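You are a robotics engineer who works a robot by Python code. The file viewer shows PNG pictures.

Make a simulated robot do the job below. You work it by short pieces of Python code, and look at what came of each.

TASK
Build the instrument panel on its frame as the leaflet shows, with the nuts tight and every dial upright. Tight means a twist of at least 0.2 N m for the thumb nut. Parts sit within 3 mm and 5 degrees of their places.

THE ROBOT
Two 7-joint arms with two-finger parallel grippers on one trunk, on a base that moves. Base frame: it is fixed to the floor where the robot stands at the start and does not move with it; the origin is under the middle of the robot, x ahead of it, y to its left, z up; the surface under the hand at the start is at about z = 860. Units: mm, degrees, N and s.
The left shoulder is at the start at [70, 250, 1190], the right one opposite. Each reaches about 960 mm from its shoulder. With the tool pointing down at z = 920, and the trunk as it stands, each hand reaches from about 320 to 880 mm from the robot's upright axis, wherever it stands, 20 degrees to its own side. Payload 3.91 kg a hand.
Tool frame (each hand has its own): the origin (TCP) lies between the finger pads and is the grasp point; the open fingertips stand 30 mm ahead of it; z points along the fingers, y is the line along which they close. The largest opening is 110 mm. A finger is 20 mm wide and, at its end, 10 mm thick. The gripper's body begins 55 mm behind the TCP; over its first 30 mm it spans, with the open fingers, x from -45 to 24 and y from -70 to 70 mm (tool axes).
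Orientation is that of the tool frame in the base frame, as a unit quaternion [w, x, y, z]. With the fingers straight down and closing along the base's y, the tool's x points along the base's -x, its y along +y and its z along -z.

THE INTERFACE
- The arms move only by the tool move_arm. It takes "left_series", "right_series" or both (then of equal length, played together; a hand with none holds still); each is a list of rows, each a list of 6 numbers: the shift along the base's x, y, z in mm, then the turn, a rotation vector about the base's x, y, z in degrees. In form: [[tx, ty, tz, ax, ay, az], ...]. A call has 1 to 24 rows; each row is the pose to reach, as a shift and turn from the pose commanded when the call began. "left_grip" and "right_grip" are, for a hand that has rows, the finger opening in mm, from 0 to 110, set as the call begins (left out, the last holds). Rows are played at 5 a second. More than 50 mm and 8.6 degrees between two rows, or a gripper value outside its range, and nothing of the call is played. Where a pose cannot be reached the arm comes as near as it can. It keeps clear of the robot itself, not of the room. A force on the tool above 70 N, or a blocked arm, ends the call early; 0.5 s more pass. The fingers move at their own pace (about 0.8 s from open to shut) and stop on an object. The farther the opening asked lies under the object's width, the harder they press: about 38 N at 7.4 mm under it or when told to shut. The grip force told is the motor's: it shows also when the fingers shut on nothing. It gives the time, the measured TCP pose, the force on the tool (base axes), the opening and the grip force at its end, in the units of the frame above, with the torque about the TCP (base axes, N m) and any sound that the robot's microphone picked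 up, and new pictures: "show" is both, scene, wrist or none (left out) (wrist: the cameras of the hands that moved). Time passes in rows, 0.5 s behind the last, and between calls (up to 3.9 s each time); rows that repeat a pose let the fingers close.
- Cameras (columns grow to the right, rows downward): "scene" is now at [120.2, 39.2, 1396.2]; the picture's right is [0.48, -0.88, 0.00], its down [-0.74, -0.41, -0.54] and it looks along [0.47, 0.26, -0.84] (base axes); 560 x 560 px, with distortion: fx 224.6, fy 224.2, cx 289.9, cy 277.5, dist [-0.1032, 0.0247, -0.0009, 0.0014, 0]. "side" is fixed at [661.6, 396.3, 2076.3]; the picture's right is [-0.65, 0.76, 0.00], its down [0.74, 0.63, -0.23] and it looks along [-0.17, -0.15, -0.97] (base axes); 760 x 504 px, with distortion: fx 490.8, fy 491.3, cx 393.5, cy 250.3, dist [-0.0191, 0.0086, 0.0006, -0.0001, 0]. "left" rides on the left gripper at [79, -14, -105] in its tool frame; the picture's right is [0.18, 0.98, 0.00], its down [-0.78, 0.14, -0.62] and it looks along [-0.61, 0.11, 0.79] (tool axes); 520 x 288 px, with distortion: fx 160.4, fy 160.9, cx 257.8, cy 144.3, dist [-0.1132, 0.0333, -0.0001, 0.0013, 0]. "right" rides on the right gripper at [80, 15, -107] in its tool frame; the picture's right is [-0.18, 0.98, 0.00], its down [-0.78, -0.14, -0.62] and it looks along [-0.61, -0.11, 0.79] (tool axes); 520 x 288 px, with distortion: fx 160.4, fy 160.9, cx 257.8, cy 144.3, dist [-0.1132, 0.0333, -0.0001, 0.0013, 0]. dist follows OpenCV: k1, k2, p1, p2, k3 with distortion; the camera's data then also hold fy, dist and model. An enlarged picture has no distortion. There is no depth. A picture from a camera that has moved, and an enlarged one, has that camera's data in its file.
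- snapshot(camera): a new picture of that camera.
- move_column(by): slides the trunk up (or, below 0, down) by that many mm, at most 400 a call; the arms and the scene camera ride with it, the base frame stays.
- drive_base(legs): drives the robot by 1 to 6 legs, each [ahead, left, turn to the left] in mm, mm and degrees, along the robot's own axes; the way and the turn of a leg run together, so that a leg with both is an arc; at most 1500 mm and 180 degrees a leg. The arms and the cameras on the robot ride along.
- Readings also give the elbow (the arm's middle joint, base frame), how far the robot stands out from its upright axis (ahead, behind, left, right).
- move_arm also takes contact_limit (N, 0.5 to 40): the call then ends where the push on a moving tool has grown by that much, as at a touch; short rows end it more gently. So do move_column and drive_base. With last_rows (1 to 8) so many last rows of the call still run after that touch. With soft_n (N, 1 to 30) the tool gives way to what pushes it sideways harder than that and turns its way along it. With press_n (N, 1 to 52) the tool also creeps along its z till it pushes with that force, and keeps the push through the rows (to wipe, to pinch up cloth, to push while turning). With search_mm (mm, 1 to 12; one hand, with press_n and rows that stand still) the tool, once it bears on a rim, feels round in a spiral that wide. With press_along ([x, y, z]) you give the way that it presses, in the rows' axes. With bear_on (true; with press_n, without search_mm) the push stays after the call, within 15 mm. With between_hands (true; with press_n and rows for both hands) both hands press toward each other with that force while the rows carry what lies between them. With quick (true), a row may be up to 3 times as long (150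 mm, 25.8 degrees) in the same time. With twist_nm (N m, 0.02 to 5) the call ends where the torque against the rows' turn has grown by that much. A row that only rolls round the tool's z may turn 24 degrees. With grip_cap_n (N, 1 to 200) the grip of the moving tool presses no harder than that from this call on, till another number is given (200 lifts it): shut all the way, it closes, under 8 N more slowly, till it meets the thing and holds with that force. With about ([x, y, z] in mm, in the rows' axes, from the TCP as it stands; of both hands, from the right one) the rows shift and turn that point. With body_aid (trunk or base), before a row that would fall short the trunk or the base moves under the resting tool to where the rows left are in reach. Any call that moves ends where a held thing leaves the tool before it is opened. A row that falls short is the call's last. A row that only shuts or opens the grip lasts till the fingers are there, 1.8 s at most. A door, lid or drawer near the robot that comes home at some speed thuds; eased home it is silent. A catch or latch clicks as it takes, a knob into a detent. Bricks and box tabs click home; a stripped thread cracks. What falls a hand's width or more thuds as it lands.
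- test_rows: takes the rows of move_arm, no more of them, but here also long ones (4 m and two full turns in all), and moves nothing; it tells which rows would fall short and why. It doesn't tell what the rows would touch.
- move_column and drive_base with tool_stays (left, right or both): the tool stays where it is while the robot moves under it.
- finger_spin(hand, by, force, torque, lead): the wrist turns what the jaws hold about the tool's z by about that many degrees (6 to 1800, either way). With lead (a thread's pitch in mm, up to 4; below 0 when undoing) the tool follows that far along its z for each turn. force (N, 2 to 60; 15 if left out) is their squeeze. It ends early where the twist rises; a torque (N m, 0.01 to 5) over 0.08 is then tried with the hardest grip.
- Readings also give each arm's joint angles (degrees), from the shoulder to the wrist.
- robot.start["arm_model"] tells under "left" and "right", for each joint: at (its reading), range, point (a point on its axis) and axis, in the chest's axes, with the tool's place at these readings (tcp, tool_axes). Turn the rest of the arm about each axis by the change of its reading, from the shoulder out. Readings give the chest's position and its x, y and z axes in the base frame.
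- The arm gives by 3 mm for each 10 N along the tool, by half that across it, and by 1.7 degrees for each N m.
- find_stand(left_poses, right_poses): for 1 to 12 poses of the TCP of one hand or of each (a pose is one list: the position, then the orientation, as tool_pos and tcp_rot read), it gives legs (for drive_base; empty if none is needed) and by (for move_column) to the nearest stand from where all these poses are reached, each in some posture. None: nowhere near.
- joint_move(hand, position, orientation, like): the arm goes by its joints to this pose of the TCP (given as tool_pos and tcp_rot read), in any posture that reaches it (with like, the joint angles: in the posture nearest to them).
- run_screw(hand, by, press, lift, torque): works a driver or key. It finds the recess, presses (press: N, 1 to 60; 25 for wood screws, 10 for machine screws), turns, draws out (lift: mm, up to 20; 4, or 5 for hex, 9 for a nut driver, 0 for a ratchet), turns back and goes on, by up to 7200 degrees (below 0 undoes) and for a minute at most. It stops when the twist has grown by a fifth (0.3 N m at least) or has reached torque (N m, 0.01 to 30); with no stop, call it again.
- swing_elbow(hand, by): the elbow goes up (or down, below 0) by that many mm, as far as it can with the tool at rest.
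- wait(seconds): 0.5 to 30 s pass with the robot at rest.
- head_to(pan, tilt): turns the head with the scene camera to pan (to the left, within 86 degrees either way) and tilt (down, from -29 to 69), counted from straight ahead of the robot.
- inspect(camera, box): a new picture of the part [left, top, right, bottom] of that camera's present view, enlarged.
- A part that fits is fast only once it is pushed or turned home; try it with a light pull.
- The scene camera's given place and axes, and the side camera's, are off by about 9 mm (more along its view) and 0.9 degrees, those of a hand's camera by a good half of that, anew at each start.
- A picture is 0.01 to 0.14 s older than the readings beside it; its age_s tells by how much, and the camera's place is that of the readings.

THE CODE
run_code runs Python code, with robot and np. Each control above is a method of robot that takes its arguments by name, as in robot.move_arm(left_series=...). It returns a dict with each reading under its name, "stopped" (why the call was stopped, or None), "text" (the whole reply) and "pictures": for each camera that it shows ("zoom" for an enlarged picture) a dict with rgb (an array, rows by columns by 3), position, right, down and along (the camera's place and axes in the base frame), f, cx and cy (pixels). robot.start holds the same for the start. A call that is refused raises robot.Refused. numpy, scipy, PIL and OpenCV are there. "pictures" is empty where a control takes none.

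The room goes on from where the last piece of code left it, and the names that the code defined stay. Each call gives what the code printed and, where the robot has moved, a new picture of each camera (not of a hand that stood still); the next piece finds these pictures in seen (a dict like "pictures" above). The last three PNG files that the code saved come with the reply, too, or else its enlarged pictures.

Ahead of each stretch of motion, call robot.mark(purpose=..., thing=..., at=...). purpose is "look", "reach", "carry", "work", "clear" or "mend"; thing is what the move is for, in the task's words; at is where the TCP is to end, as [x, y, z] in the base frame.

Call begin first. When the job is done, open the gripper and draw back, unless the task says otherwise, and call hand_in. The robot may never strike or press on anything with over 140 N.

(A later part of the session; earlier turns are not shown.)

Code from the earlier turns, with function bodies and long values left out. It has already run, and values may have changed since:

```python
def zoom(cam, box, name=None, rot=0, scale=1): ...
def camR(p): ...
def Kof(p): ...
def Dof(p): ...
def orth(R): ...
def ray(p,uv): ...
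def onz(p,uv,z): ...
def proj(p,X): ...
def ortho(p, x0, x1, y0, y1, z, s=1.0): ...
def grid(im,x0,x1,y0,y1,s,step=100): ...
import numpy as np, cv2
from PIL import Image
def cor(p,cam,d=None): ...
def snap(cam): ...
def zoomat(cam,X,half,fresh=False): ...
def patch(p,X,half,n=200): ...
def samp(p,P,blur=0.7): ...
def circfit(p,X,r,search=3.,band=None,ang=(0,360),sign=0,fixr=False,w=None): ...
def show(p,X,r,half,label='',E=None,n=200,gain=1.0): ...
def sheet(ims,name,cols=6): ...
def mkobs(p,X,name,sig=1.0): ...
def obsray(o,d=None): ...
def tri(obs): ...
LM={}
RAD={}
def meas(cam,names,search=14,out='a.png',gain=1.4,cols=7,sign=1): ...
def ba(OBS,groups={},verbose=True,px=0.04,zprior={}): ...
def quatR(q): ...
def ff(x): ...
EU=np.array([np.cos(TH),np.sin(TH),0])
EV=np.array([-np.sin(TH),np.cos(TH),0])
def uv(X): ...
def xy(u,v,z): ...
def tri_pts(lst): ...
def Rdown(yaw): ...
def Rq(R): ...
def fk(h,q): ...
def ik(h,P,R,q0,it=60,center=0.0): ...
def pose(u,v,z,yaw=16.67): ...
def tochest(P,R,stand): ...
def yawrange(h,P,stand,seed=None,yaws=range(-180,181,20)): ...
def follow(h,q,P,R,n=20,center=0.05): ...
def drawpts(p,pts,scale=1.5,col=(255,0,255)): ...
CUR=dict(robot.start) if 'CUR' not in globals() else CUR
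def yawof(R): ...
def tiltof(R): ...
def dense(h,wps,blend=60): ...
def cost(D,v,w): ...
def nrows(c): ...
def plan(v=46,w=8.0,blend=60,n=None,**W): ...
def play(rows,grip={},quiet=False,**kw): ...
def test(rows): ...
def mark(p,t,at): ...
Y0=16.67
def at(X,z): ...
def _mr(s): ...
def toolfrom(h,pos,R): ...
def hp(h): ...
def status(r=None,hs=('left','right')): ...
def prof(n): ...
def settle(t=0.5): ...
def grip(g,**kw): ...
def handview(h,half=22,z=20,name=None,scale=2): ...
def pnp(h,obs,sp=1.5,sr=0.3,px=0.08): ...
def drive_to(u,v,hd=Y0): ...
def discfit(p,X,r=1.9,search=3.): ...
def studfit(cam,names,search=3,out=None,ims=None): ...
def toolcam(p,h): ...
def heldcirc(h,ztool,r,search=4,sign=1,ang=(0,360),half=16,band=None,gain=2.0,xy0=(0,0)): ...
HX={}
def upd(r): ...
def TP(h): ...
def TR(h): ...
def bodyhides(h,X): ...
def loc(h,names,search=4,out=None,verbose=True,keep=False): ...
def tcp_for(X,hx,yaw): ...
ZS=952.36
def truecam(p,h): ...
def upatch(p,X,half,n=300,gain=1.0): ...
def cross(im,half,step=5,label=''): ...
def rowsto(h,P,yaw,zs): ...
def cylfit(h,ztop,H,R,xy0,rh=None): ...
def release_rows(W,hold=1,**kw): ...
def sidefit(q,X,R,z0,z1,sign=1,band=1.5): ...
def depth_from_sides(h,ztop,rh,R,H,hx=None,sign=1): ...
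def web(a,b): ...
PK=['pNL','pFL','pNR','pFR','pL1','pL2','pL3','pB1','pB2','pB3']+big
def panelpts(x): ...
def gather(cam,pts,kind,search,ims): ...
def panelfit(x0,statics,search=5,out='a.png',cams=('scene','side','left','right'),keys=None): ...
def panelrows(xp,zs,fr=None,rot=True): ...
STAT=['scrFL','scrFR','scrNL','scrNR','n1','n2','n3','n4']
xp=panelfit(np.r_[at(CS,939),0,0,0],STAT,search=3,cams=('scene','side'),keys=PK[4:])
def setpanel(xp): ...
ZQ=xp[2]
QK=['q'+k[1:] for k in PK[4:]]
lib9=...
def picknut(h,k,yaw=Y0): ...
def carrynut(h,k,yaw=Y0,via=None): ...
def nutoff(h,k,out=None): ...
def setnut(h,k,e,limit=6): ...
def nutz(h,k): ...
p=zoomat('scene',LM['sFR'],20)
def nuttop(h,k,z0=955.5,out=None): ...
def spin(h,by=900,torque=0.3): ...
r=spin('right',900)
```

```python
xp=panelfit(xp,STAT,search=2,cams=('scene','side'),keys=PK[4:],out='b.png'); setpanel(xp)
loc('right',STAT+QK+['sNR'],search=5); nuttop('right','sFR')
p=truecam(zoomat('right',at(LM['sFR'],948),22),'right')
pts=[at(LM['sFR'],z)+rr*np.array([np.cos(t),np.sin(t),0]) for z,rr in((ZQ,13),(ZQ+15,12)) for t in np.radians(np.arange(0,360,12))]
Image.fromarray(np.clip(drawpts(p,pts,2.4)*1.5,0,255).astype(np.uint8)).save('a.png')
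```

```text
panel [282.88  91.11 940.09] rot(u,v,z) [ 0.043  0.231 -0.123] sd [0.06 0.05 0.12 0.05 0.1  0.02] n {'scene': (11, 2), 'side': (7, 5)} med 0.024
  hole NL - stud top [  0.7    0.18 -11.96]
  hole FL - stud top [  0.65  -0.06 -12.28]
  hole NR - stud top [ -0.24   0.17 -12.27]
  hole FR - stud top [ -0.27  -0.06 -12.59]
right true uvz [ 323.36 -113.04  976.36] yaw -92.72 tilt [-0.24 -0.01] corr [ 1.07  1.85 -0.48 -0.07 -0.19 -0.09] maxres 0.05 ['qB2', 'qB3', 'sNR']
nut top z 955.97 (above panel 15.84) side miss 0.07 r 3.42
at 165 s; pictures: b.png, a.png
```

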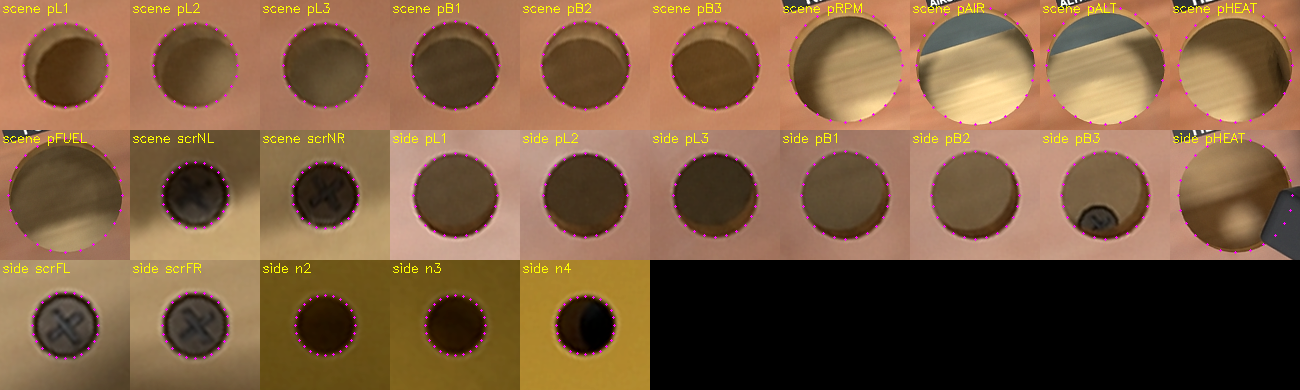

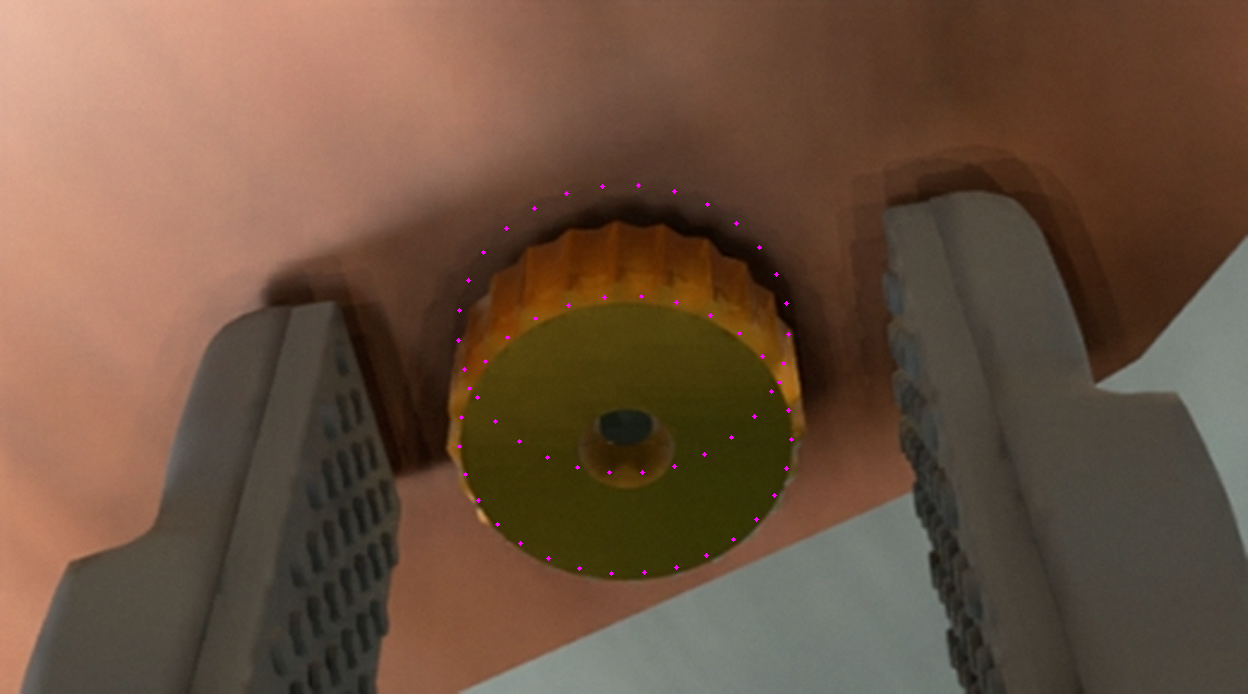

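```python
NB=np.array([0,0,16.]); LM['tFR']=at(LM['sFR'],956.0); RAD['tFR']=3.38
FREE=['sFL','sNL','sNR']
def tonut(h,k,yaw=Y0,zup=1035):
    P=TP(h); y=yawof(TR(h))
    rows=plan(blend=[25,40],**{h:[(at(P,zup),y),(at(LM[k],1000),yaw),(at(LM[k],925),yaw)]})
    mark('reach','thumb nut',at(LM[k],893))
    r=play(rows,grip={h:46}); r=settle()
    loc(h,STAT+QK+FREE,search=5); print(uv(TP(h)-LM[k]).round(2),'elbow',uv(np.array(CUR[h+'_elbow'])).round(0))
tonut('right','n3')
```

```text
right joints allow a turn about the tool's z of: [320.0, -20.0]
right uvz [ 307.5  -393.29  925.51] yaw 16.46 tilt [0.01 0.28] F [0.4, -0.8, 0.4] T [-0.01, 0.0, -0.01] w 46.1 gf 0.0 q [56, 85, -69, 115, -98, 79, -150] elb z 1189.0
right too few marks ['n3']
[-1.73 -2.58 51.42] elbow [ -19. -558. 1189.]
at 170 s; pictures: scene, right, side, 1069_zoom.png
```

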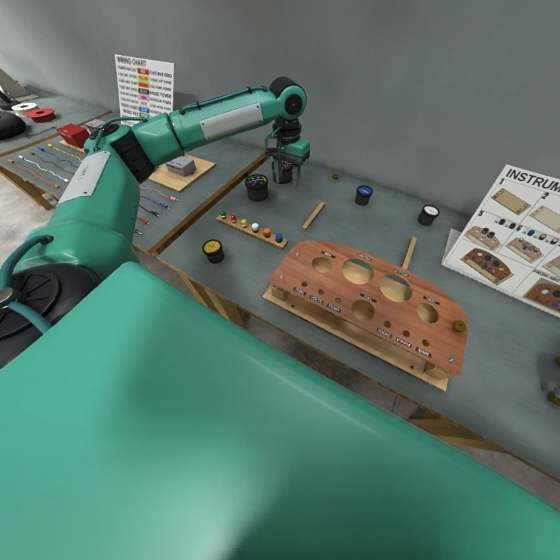

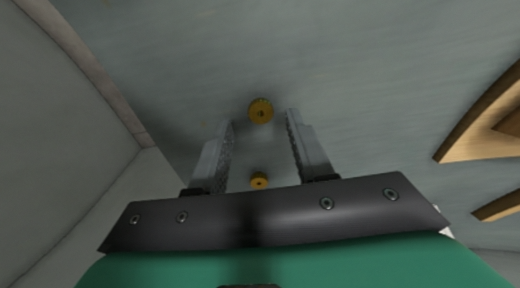

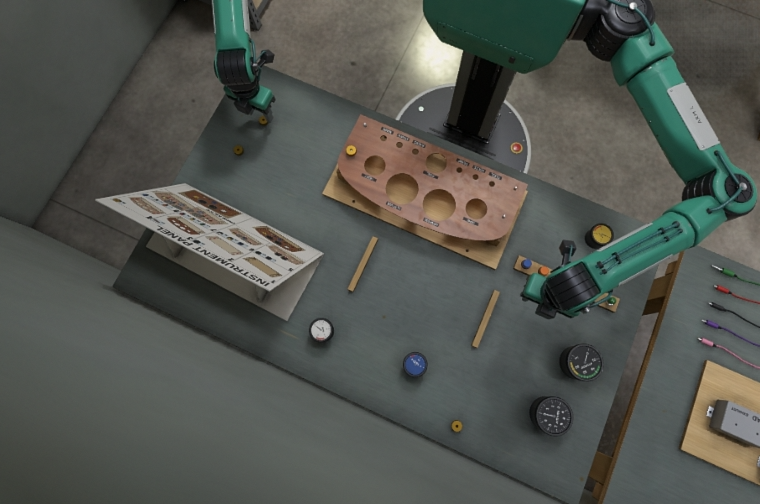

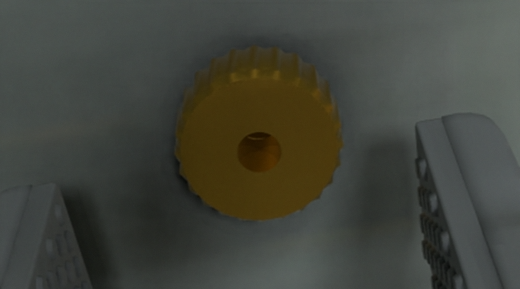

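```python
lib9=lib9.replace("if len(obs)<2:","if len(obs)<1:"); exec(lib9); open('lib9.py','w').write(lib9)
def facefit(q,X,R=11.95):
    """radius of the nut's flat top as it appears at height X[2], from the edge nearest to the camera and the hole"""
    Xo,r2,res,E=circfit(q,X,R,search=0,band=0.6,sign=0); return Xo,r2,res
def picknut(h,k,yaw=Y0):
    X=LM[k]
    loc(h,STAT,search=5)
    r=play(plan(v=14,blend=4,**{h:[(at(X,908),yaw),(at(X,893),yaw)]}))
    loc(h,STAT,search=4); z1=TP(h)[2]-X[2]
    Xn,X0,ql,im=depth_from_sides(h,z1,3.36,12.55,12,sign=0); print('before grip',X0.round(2),Xn.round(2),np.round(ql,1))
    if abs(X0[0])>2 or r['stopped']: sheet([im],'a.png'); return False
    r=grip({h:20}); STAT.remove(k)
    zs=[z1,TP(h)[2]-X[2],CUR[h+'_tool_pos'][2]-X[2],Xn[2]]; zt=float(np.mean(zs)); print(np.round(zs,2))
    Xh,r2,res,im2,q=heldcirc(h,zt,3.36,half=18,search=2.5); print('held',Xh.round(2),round(r2,2),res); sheet([im,im2],'a.png'); HX[h]=Xh
    return True
def nutoff(h,k,out=None):
    loc(h,STAT+QK+[s for s in FREE if s!=k],search=5,out=out)
    X,r2,res,im,q=heldcirc(h,HX[h][2],3.38,half=18,search=0.6,sign=0,xy0=HX[h][:2])
    e=uv(TP(h)+TR(h)@(HX[h]+NB)-LM[k]); print('held now',X.round(2),round(r2,2),' nut bottom - stud top',e.round(2),' axis',uv(TP(h)+TR(h)@[0,0,27]-LM[k])[:2].round(2)); return e
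if picknut('right','n3'):
    e=carrynut('right','sNR'); handview('right',30,35,'b.png')
```

```text
right true uvz [ 307.44 -392.91  925.64] yaw 16.45 tilt [0.02 0.28] corr [-0.17  0.25 -0.07  0.03  0.02  0.02] maxres 0.00 ['n3']
right joints allow a turn about the tool's z of: [320.0, -20.0]
right uvz [ 308.34 -390.33  892.64] yaw 16.45 tilt [-0.04 -0.39] F [-0.4, 1.1, -0.2] T [0.01, -0.02, 0.0] w 46.1 gf 0.1 q [53, 84, -71, 114, -101, 75, -149] elb z 1184.1
right true uvz [ 308.89 -389.5   892.92] yaw 16.49 tilt [ 0.02 -0.42] corr [ 0.24  0.77  0.22  0.07 -0.03  0.04] maxres 0.00 ['n3']
before grip [-0.25 -1.16 18.6 ] [ 2.42 -0.68 14.55] [27.4 18.7]
right joints allow a turn about the tool's z of: [320.0, -20.0]
right uvz [ 308.2  -390.    892.57] yaw 16.44 tilt [-0.05 -0.27] F [0.2, -0.4, 0.2] T [-0.03, 0.04, 0.01] w 24.5 gf 22.3 q [53, 84, -71, 114, -101, 75, -149] elb z 1178.9
[18.6  18.25 16.58 14.55]
held [-0.11  0.08 17.  ] 3.35 0.0036424640846746126
right joints allow a turn about the tool's z of: [270.0, -70.0]
right uvz [ 242.38 -113.9   989.42] yaw 16.86 tilt [-0.35  0.16] F [1.0, -0.4, -0.6] T [0.02, -0.01, -0.01] w 24.5 gf 22.5 q [65, 53, -69, 139, -100, 101, -99] elb z 1113.2
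right true uvz [ 243.06 -112.57  988.67] yaw 16.97 tilt [-0.23  0.13] corr [ 0.25  1.18 -0.8   0.1  -0.02  0.09] maxres 0.05 ['scrNR', 'qB1', 'qB2', 'qB3']
held now [-0.13  0.07 17.  ] 3.35  nut bottom - stud top [0.41 1.36 3.31]  axis [0.33 1.29]
at 175 s; pictures: scene, right, side, a.png, b.png
```

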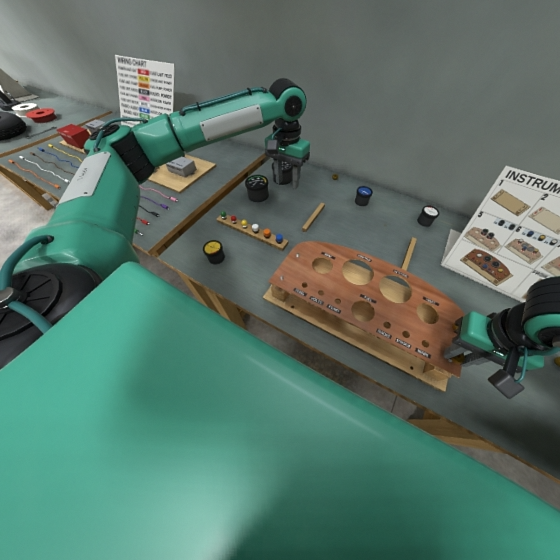

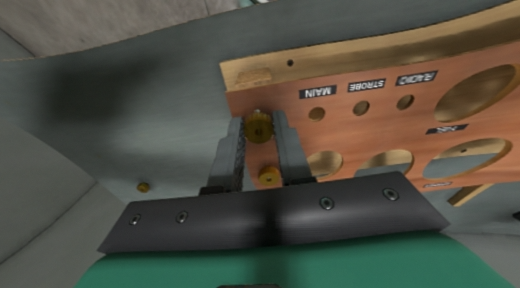

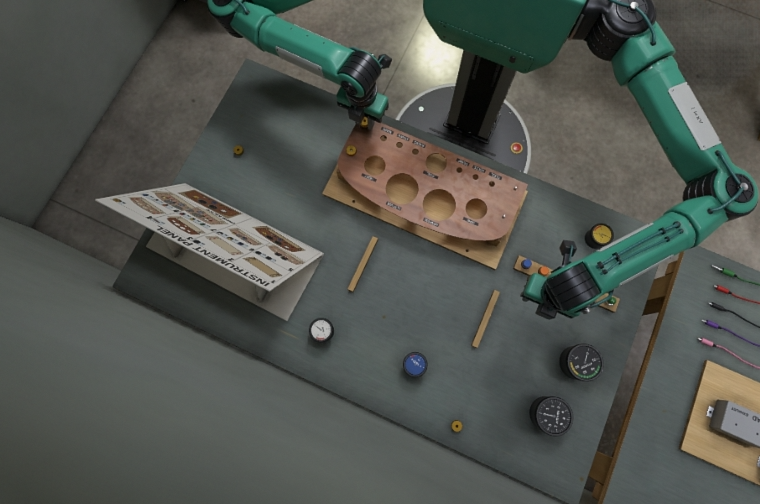

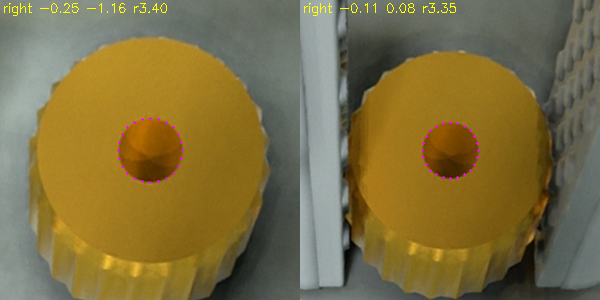

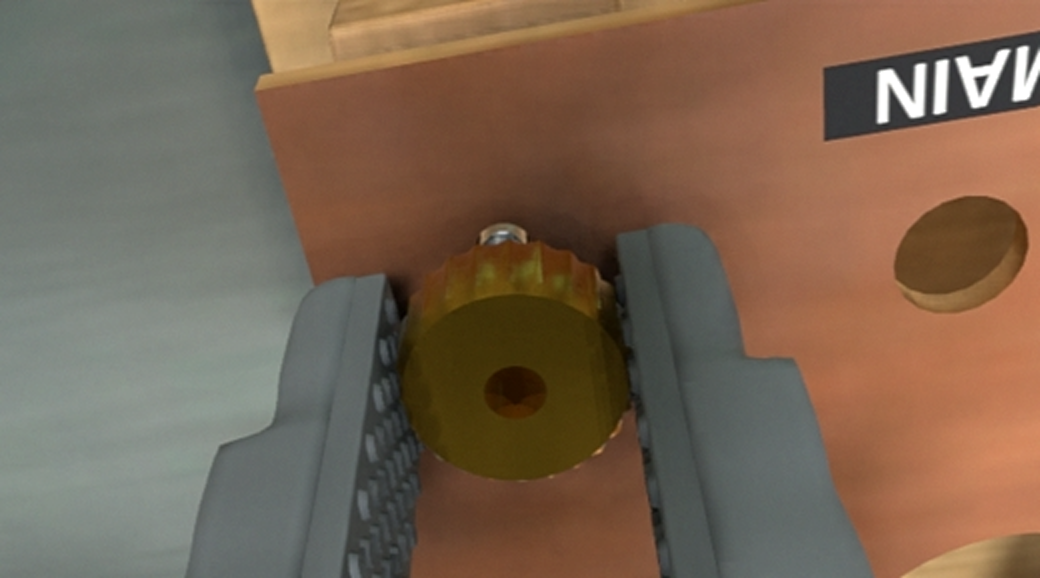

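```python
Xh,r2,res,im2,q=heldcirc('right',18.2,3.36,half=18,search=2.5); HX['right']=Xh; print(Xh,r2)
e=nutoff('right','sNR')
def setnut(h,k,e,limit=5):
    T=TP(h)-xy(e[0],e[1],e[2])
    zs=T[2]+np.array([e[2]-0.5,1.0,-0.5,-2,-4,-6,-7.5,-8.7,-9.7,-10.7,-11.5])
    zs=np.minimum(zs,TP(h)[2])
    r=play({h:rowsto(h,T,None,zs)},contact_limit=limit)
    return nutoff(h,k)
e=setnut('right','sNR',e); handview('right',30,30,'a.png')
```

```text
[-0.95087555 -0.06451022 18.2       ] 3.3951515066093525
right true uvz [ 243.05 -112.57  988.68] yaw 16.96 tilt [-0.23  0.13] corr [ 0.23  1.19 -0.79  0.1  -0.02  0.08] maxres 0.05 ['scrNR', 'qB1', 'qB2', 'qB3']
held now [-0.93 -0.06 18.2 ] 3.39  nut bottom - stud top [1.24 1.21 2.12]  axis [0.31 1.29]
STOPPED: stopped in row 11 (right hand): the force on the tool changed by as much as was asked; the commanded pose now lies on the row's line, as far along as the tool got
right joints allow a turn about the tool's z of: [270.0, -70.0] | stopped in row 11 (right hand): the force on the tool changed by as much as was asked; the commanded pose now lies on the row's line, as far along as the tool got
right uvz [ 241.22 -113.56  977.68] yaw 17.03 tilt [-0.28  0.2 ] F [-0.4, 0.8, -1.1] T [0.08, 0.01, 0.03] w 24.5 gf 22.9 q [63, 54, -70, 139, -102, 100, -99] elb z 1107.6
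right true uvz [ 242.3  -113.85  977.5 ] yaw 16.99 tilt [-0.14  0.17] corr [ 1.05 -0.16 -0.25  0.14 -0.03 -0.05] maxres 0.04 ['scrNR', 'qB1', 'qB2', 'qB3']
held now [-0.69 -0.04 18.2 ] 3.42  nut bottom - stud top [ 0.49 -0.   -9.07]  axis [-0.43  0.07]
at 178 s; pictures: scene, right, side, a.png
```

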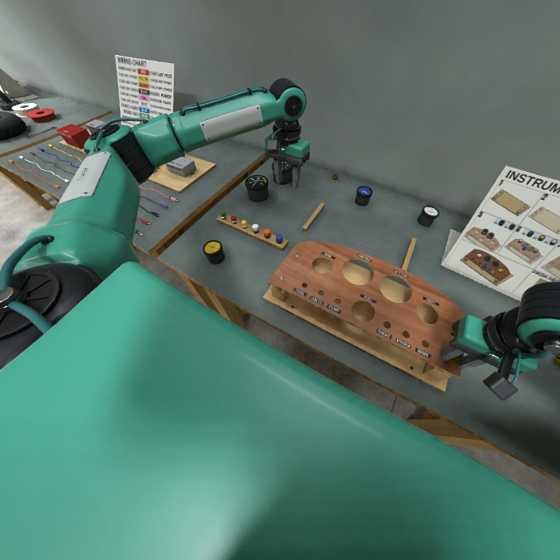

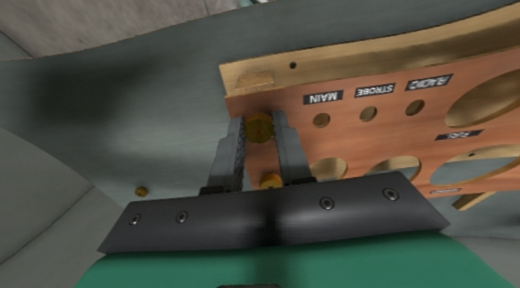

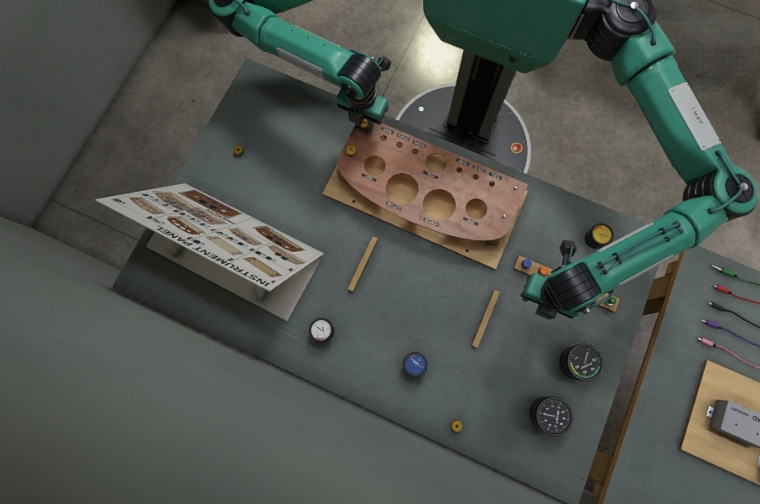

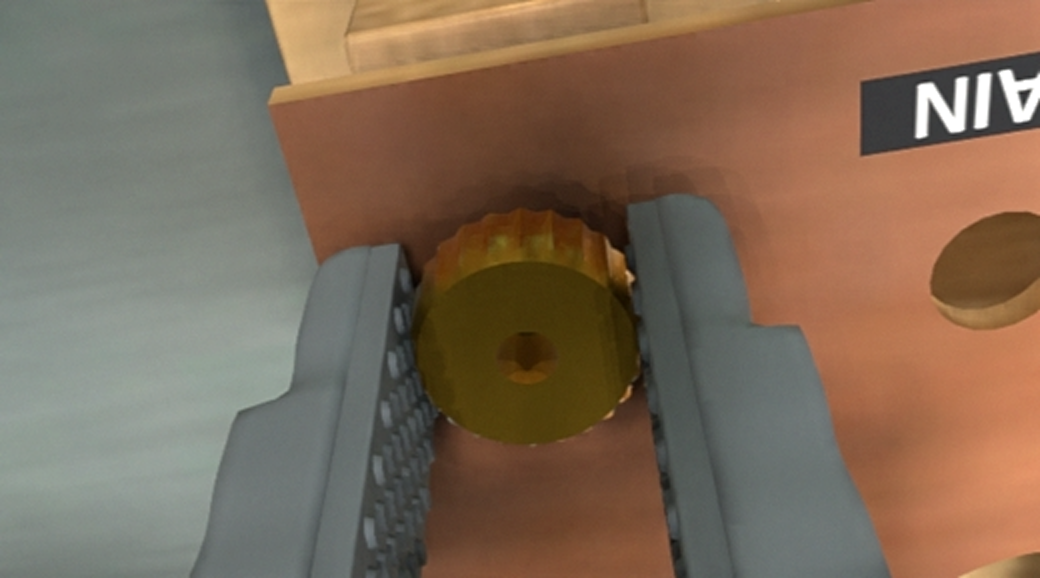

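```python
mark('work','thumb nut',at(LM['sNR'],974)); FREE.remove('sNR')
r=spin('right',1800)
loc('right',STAT+QK+FREE+['tFR'],search=5); nuttop('right','sNR',956,out='a.png')
```

```text
fingers rolled: 1330.0 | strokes: 8
right uvz [ 240.11 -113.32  975.33] yaw 126.48 tilt [0.22 0.08] F [0.1, -0.2, 0.2] T [-0.02, 0.01, 0.0] w 38.7 gf 0.0 q [43, 46, -47, 139, -108, 115, 147] elb z 1012.6
took 67.3 trunk z 1213.1
right true uvz [ 242.81 -114.63  975.48] yaw 126.39 tilt [ 0.05 -0.02] corr [ 2.66 -0.21  0.43 -0.17 -0.1  -0.09] maxres 0.02 ['qB3', 'qHEAT', 'tFR']
nut top z 956.30 (above panel 16.17) side miss 0.07 r 3.37
at 246 s; pictures: scene, right, side, a.png
```

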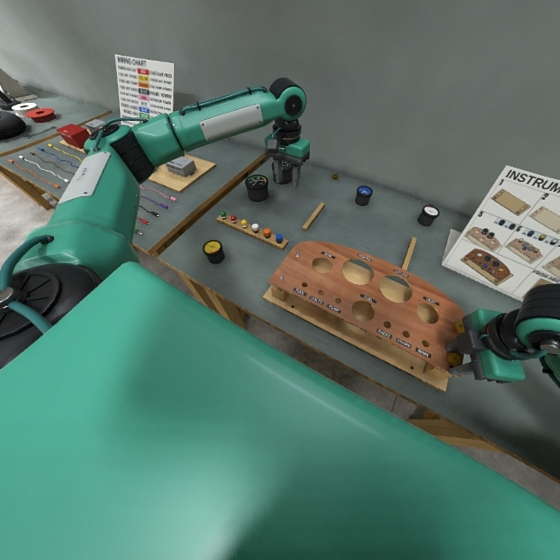

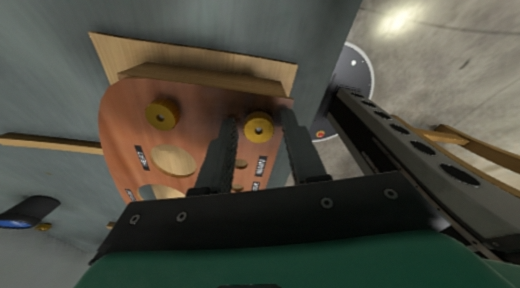

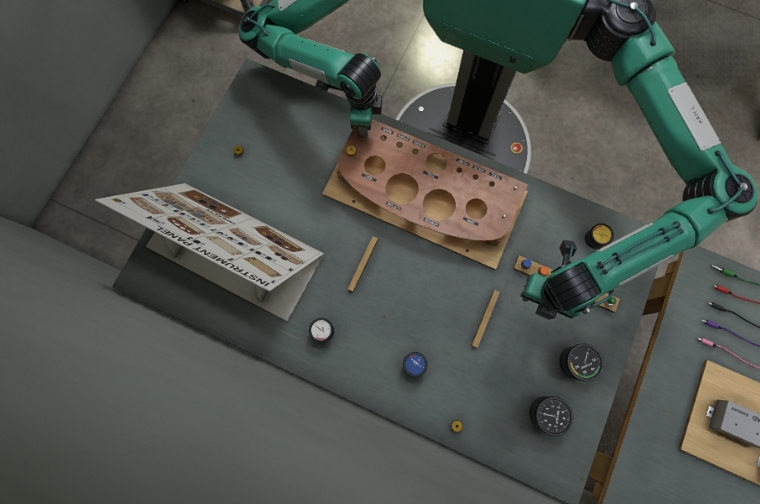

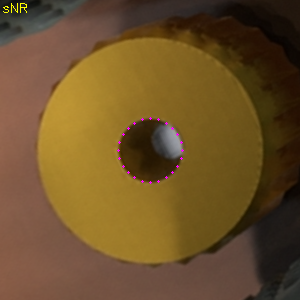

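```python
r=spin('right',900)
loc('right',STAT+QK+FREE+['tFR'],search=5); nuttop('right','sNR',956,out='a.png')
```

```text
STOPPED: the twist at the wrist rose to the torque asked for
fingers rolled: 165.0 | strokes: 3 | stopped: the twist at the wrist rose to the torque asked for
right uvz [ 241.2  -115.14  975.76] yaw 144.84 tilt [0.19 0.27] F [1.0, 0.4, 0.1] T [0.01, 0.01, -0.02] w 38.7 gf 0.0 q [44, 47, -48, 139, -107, 114, 128] elb z 1016.7
took 25.5 trunk z 1213.1
right true uvz [ 243.55 -115.49  975.55] yaw 144.91 tilt [0.11 0.09] corr [ 2.1   0.55  0.05 -0.07 -0.18  0.08] maxres 0.01 ['qALT', 'qHEAT']
nut top z 955.70 (above panel 15.57) side miss 0.20 r 3.35
at 271 s; pictures: scene, right, side, a.png
```

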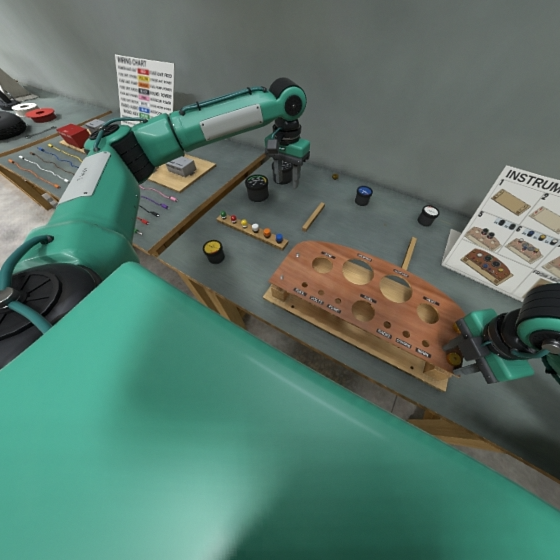

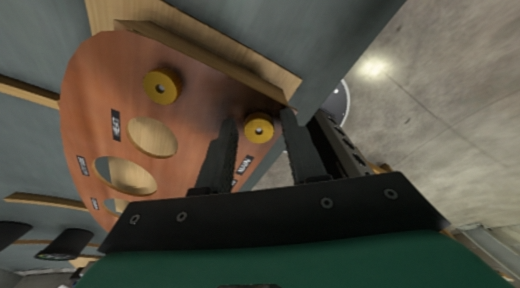

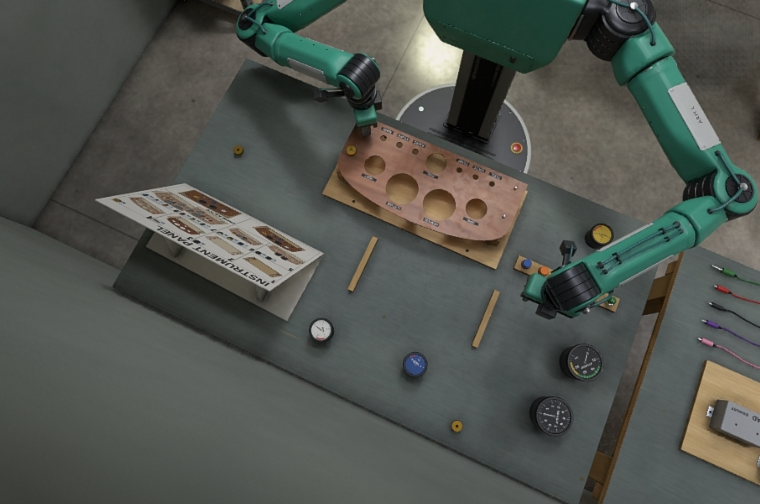

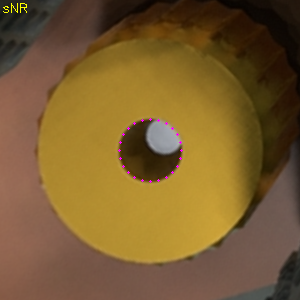

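```python
LM['tNR']=at(LM['sNR'],956.0); RAD['tNR']=3.38
h='right'; k='n2'; P=TP(h); y=yawof(TR(h))
rows=plan(blend=[22,40],right=[(at(P,1025),y+10),(at(LM[k],1000),-90),(at(LM[k],925),-75)]); print(len(rows[h])); test(rows)
mark('reach','thumb nut',at(LM[k],893))
r=play(rows,grip={h:46}); r=settle()
loc(h,STAT+QK+FREE,search=5); print(uv(TP(h)-LM[k]).round(2),'elbow',uv(np.array(CUR[h+'_elbow'])).round(0))
```

```text
21
every row is in reach
right joints allow a turn about the tool's z of: [240.0, -100.0]
right uvz [ 412.99 -411.89  925.05] yaw -74.87 tilt [-0.21  0.45] F [-0.4, -0.1, -0.5] T [-0.04, -0.01, 0.01] w 46.4 gf 0.1 q [57, 71, -63, 96, -100, 86, -66] elb z 1142.1
right true uvz [ 413.62 -410.3   924.44] yaw -74.89 tilt [-0.03  0.43] corr [ 0.13  1.35 -0.65  0.18 -0.01  0.01] maxres 0.00 ['n2']
[-1.09  1.12 50.14] elbow [  61. -531. 1142.]
at 276 s; pictures: scene, right, side, 1149_zoom.png
```

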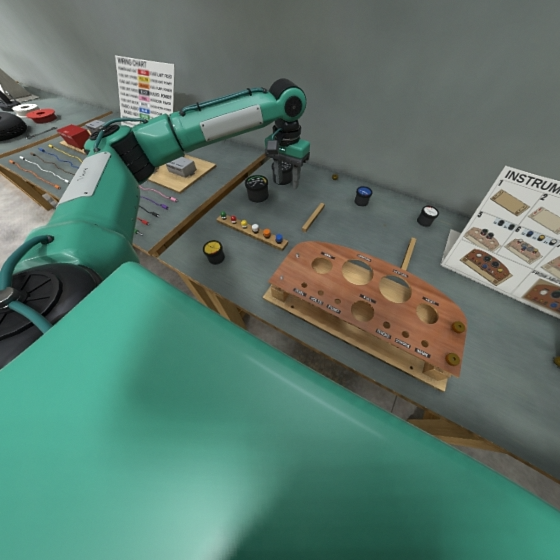

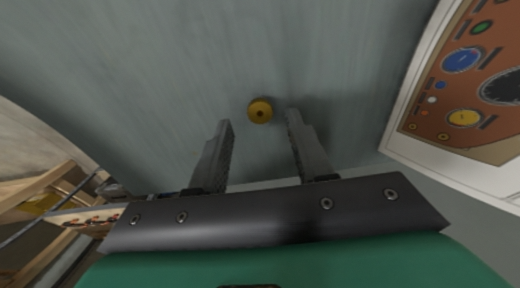

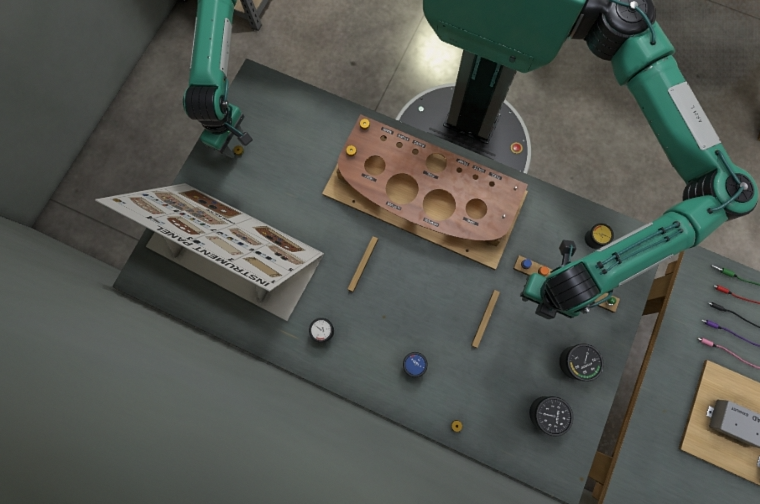

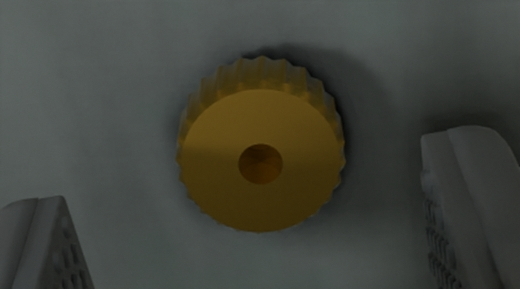

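```python
def picknut(h,k,yaw=Y0):
    X=LM[k]
    loc(h,STAT,search=5)
    r=play(plan(v=14,blend=4,**{h:[(at(X,908),yaw),(at(X,893),yaw)]}))
    loc(h,STAT,search=4); z1=TP(h)[2]-X[2]
    X0,r2,res,im,q=heldcirc(h,z1,3.38,half=18,search=4); print('before grip',X0.round(2),round(r2,3))
    if abs(X0[0])>2 or r['stopped']: sheet([im],'a.png'); return False
    r=grip({h:20}); STAT.remove(k)
    zs=[z1,TP(h)[2]-X[2],CUR[h+'_tool_pos'][2]-X[2],893-X[2]]; zt=float(np.mean(zs)); print(np.round(zs,2))
    Xh,r2,res,im2,q=heldcirc(h,zt,3.38,half=18,search=2.5); print('held',Xh.round(2),round(r2,3),res); sheet([im,im2],'a.png'); HX[h]=Xh
    return True
if picknut('right','n2',-75):
    h='right'; T=tcp_for(at(LM['sNL'],ZS+4),HX[h]+NB,Y0)
    rows=plan(blend=[70,100,25],right=[(at(TP(h),1040),-70),(xy(330,20,1050),-15),(T+[0,0,40],Y0),(T,Y0)]); print(len(rows[h])); test(rows)
```

```text
right true uvz [ 413.62 -410.3   924.44] yaw -74.89 tilt [-0.03  0.43] corr [ 0.13  1.35 -0.65  0.18 -0.01  0.01] maxres 0.00 ['n2']
right joints allow a turn about the tool's z of: [240.0, -100.0]
right uvz [ 413.66 -413.93  893.94] yaw -74.96 tilt [-0.13 -0.38] F [0.1, 0.1, 0.4] T [0.03, 0.0, 0.02] w 46.4 gf 0.1 q [54, 71, -64, 94, -102, 83, -66] elb z 1133.0
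right true uvz [ 414.3  -412.82  893.15] yaw -74.94 tilt [-0.01 -0.39] corr [ 0.23  1.01 -0.62  0.12 -0.02  0.02] maxres 0.00 ['n2']
before grip [ 1.4   0.19 18.84] 3.353
right joints allow a turn about the tool's z of: [240.0, -100.0]
right uvz [ 414.07 -413.24  894.01] yaw -74.97 tilt [-0.2  -0.17] F [0.3, -0.4, -0.2] T [0.03, -0.02, 0.0] w 25.0 gf 22.1 q [54, 71, -64, 94, -102, 83, -66] elb z 1136.0
[18.84 19.7  18.6  18.7 ]
held [ 1.09  0.01 18.96] 3.373 0.0036899977837632214
23
every row is in reach
at 279 s; pictures: scene, right, side, a.png
```

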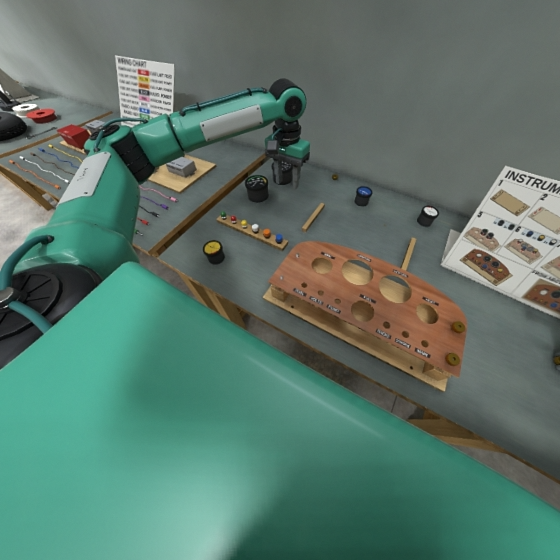

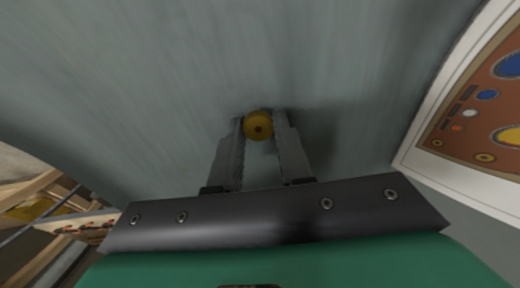

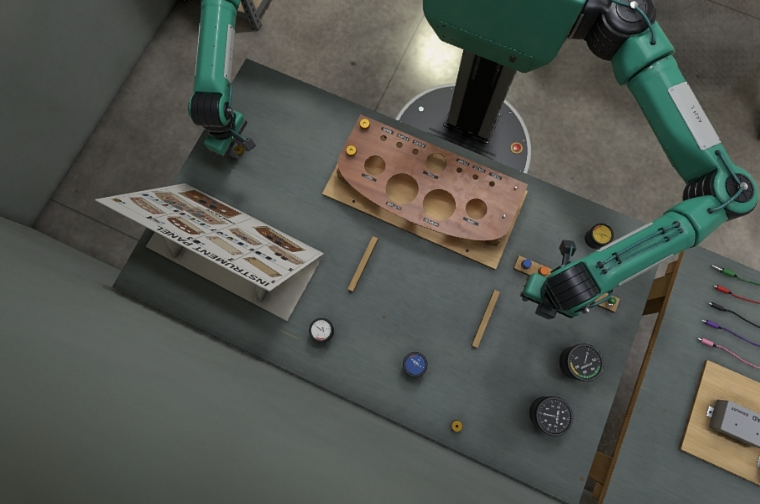

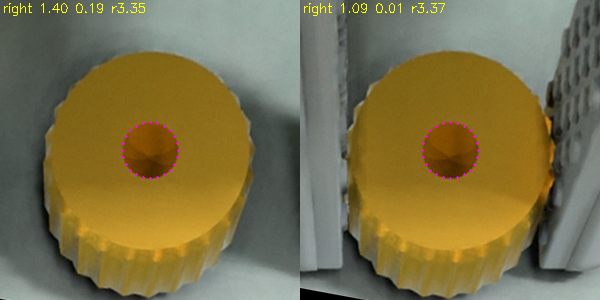

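```python
mark('carry','thumb nut',at(LM['sNL'],978))
r=play(rows); r=settle(); print('elbow',uv(np.array(CUR['right_elbow'])).round(0))
STAT+=['tFR','tNR']
e=nutoff('right','sNL'); handview('right',30,35,'a.png')
```

```text
right joints allow a turn about the tool's z of: [250.0, -90.0]
right uvz [243.85 297.09 992.24] yaw 16.26 tilt [0.12 0.2 ] F [-0.7, 0.4, -0.1] T [0.01, 0.03, -0.01] w 25.0 gf 21.8 q [83, -10, -89, 96, -97, 92, -74] elb z 1169.2
elbow [ 320.  -66. 1169.]
right true uvz [244.84 297.58 990.34] yaw 16.34 tilt [0.19 0.13] corr [ 0.59  0.51 -2.    0.09 -0.07  0.08] maxres 0.10 ['scrNL', 'scrNR', 'qL1', 'qL2', 'qL3', 'qB1', 'qB2']
held now [ 1.15  0.06 18.96] 3.38  nut bottom - stud top [1.01 1.68 3.02]  axis [2.1  1.63]
at 285 s; pictures: scene, right, side, a.png
```

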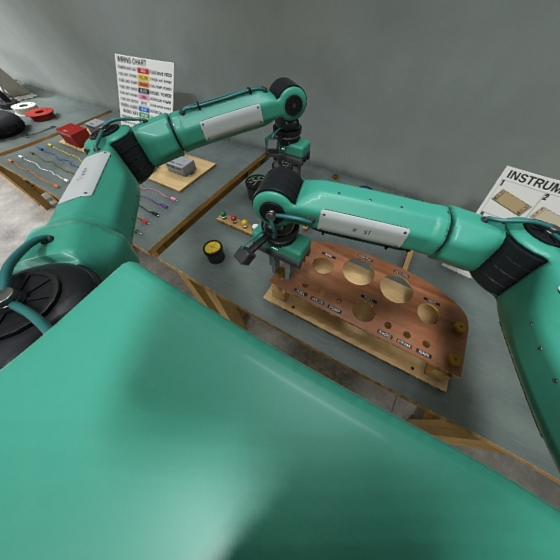

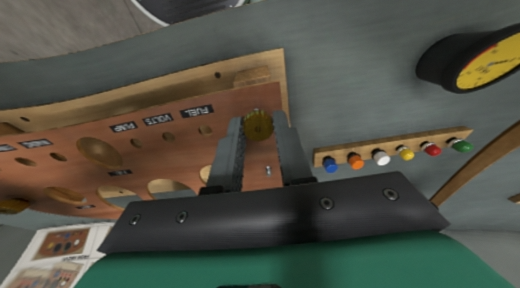

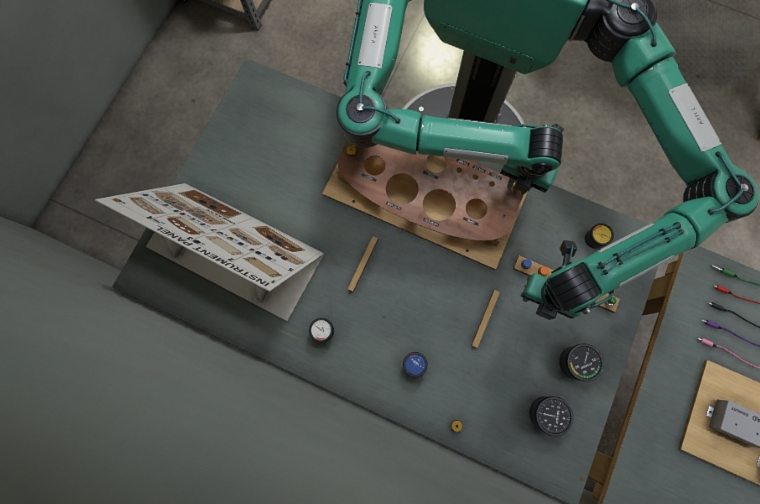

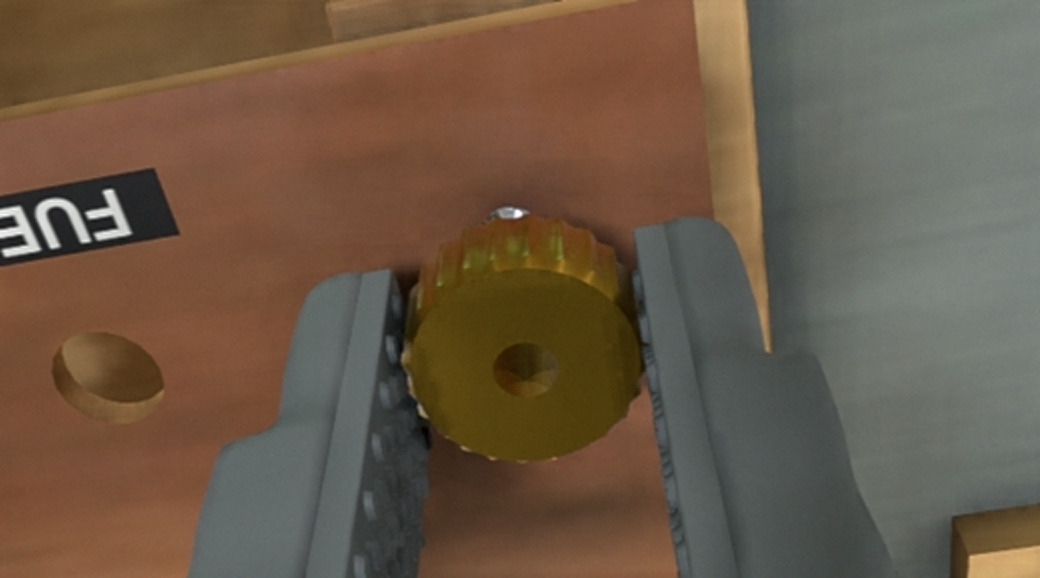

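```python
r=upd(robot.swing_elbow(hand='right',by=170)); status(r,['right']); print('elbow',uv(np.array(CUR['right_elbow'])).round(0))
e=nutoff('right','sNL')
if np.linalg.norm(e[:2])<5 and e[2]>0.8:
    e=setnut('right','sNL',e); handview('right',30,30,'a.png')
```

```text
right uvz [243.88 296.84 992.54] yaw 16.25 tilt [0.11 0.2 ] F [0.6, 0.6, -1.1] T [0.01, 0.02, -0.03] w 25.0 gf 22.2 q [87, -10, -92, 96, -94, 88, -74] elb z 1191.9
elbow [ 326.  -67. 1192.]
right true uvz [244.89 297.41 990.76] yaw 16.32 tilt [0.2  0.14] corr [ 0.7   0.56 -1.88  0.09 -0.06  0.07] maxres 0.10 ['scrNL', 'scrNR', 'qL1', 'qL2', 'qL3', 'qB1', 'qB2']
held now [ 1.13  0.06 18.96] 3.38  nut bottom - stud top [1.06 1.52 3.44]  axis [2.16 1.47]
STOPPED: stopped in row 9 (right hand): the force on the tool changed by as much as was asked; the commanded pose now lies on the row's line, as far along as the tool got
right joints allow a turn about the tool's z of: [250.0, -90.0] | stopped in row 9 (right hand): the force on the tool changed by as much as was asked; the commanded pose now lies on the row's line, as far along as the tool got
right uvz [241.55 294.13 980.  ] yaw 16.36 tilt [0.2  0.17] F [-0.1, 3.3, 0.1] T [0.06, 0.0, 0.01] w 25.0 gf 22.9 q [86, -10, -93, 96, -95, 88, -73] elb z 1187.1
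right true uvz [243.6  295.96 979.48] yaw 16.33 tilt [0.29 0.1 ] corr [ 1.3   2.22 -0.62  0.09 -0.07 -0.03] maxres 0.12 ['scrNL', 'scrNR', 'qL1', 'qL2', 'qL3', 'qB1', 'qB2']
held now [ 1.22  0.05 18.96] 3.4  nut bottom - stud top [-0.19  0.11 -7.84]  axis [0.9  0.05]
at 288 s; pictures: scene, right, side, a.png
```

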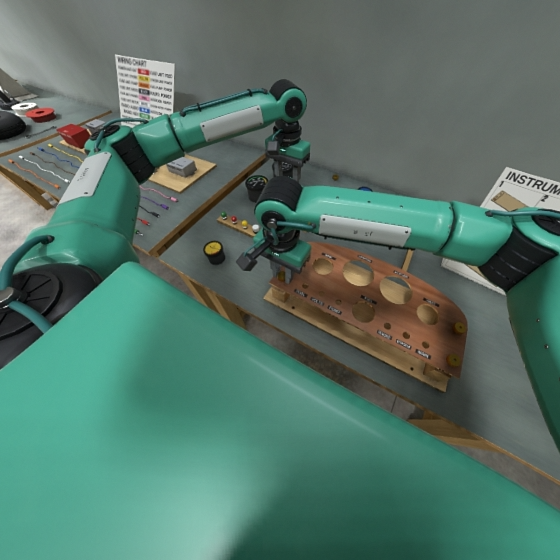

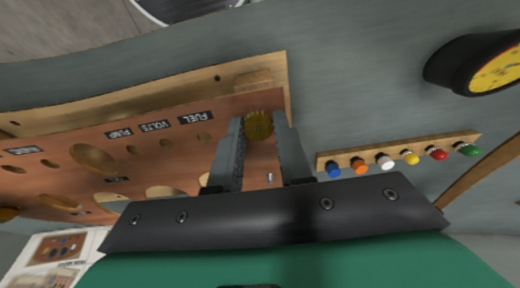

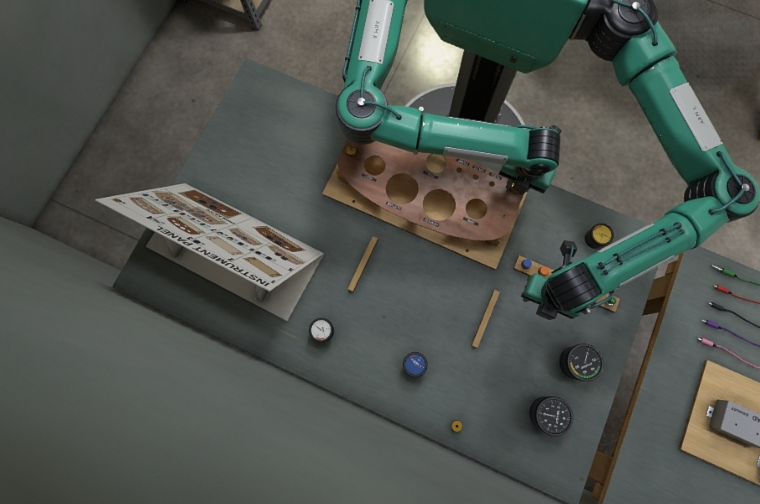

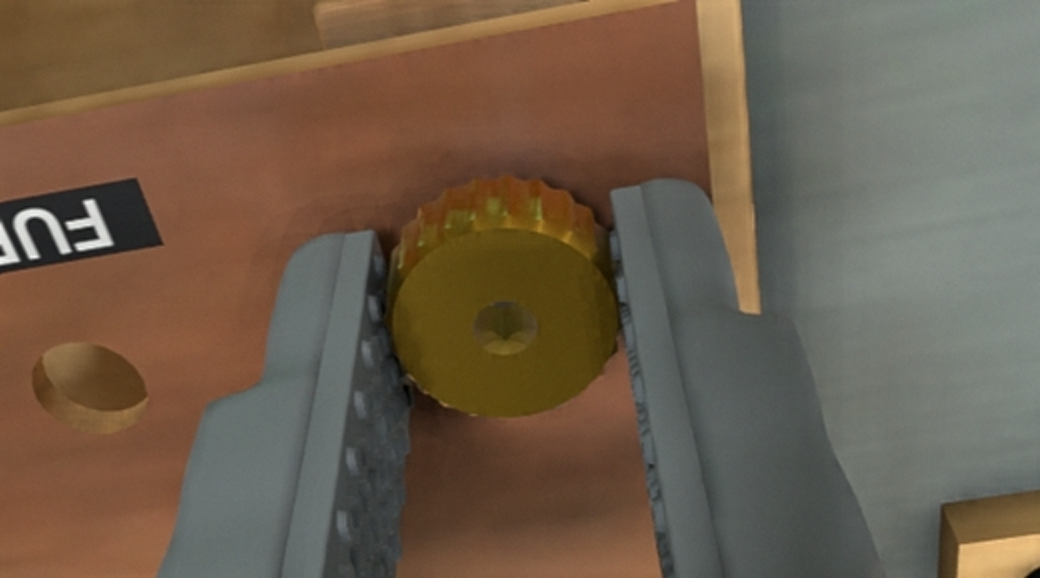

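```python
def rollrows(deg,dz=0.,dxy=(0,0),step=23.):
    n=int(np.ceil((abs(deg)-16)/step)); a=np.r_[8,8+(abs(deg)-16)*np.arange(1,n+1)/n,abs(deg)]*np.sign(deg)
    return [[round(float(dxy[0]),2),round(float(dxy[1]),2),round(dz,2),0,0,-round(float(t),2)] for t in a]
def rollz(h,deg,dz=0.,dxy=(0,0),**kw):
    ax=-quatR(CUR[h+'_tcp_rot'])[:,2]; rows=rollrows(deg,dz,dxy)
    return play({h:rows},**kw)
mark('work','thumb nut',at(LM['sNL'],975)); FREE.remove('sNL')
d=-0.8*EU+0.4*EV
r=rollz('right',190,dz=-1.2,dxy=d[:2],twist_nm=0.15); print('elbow',uv(np.array(CUR['right_elbow'])).round(0))
loc('right',STAT+QK+FREE,search=5); print(uv(TP('right')+TR('right')@[0,0,27]-LM['sNL']).round(2)); nuttop('right','sNL',959,out='a.png')
```

```text
right joints allow a turn about the tool's z of: [60.0, -280.0]
right uvz [239.77 295.4  979.06] yaw -173.52 tilt [-0.15  0.33] F [-6.1, -1.6, -0.3] T [-0.11, 0.15, 0.0] w 25.0 gf 22.4 q [78, -10, -88, 96, -101, 95, 116] elb z 1137.2
elbow [ 316.  -69. 1137.]
right true uvz [241.88 296.02 979.5 ] yaw -172.80 tilt [-0.02  0.16] corr [ 1.59  1.96  0.67  0.14 -0.17  0.72] maxres 0.01 ['qL3', 'sFL']
[-0.9  -0.02  0.13]
nut top z 960.15 (above panel 20.02) side miss 0.16 r 3.40
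at 290 s; pictures: scene, right, side, a.png
```

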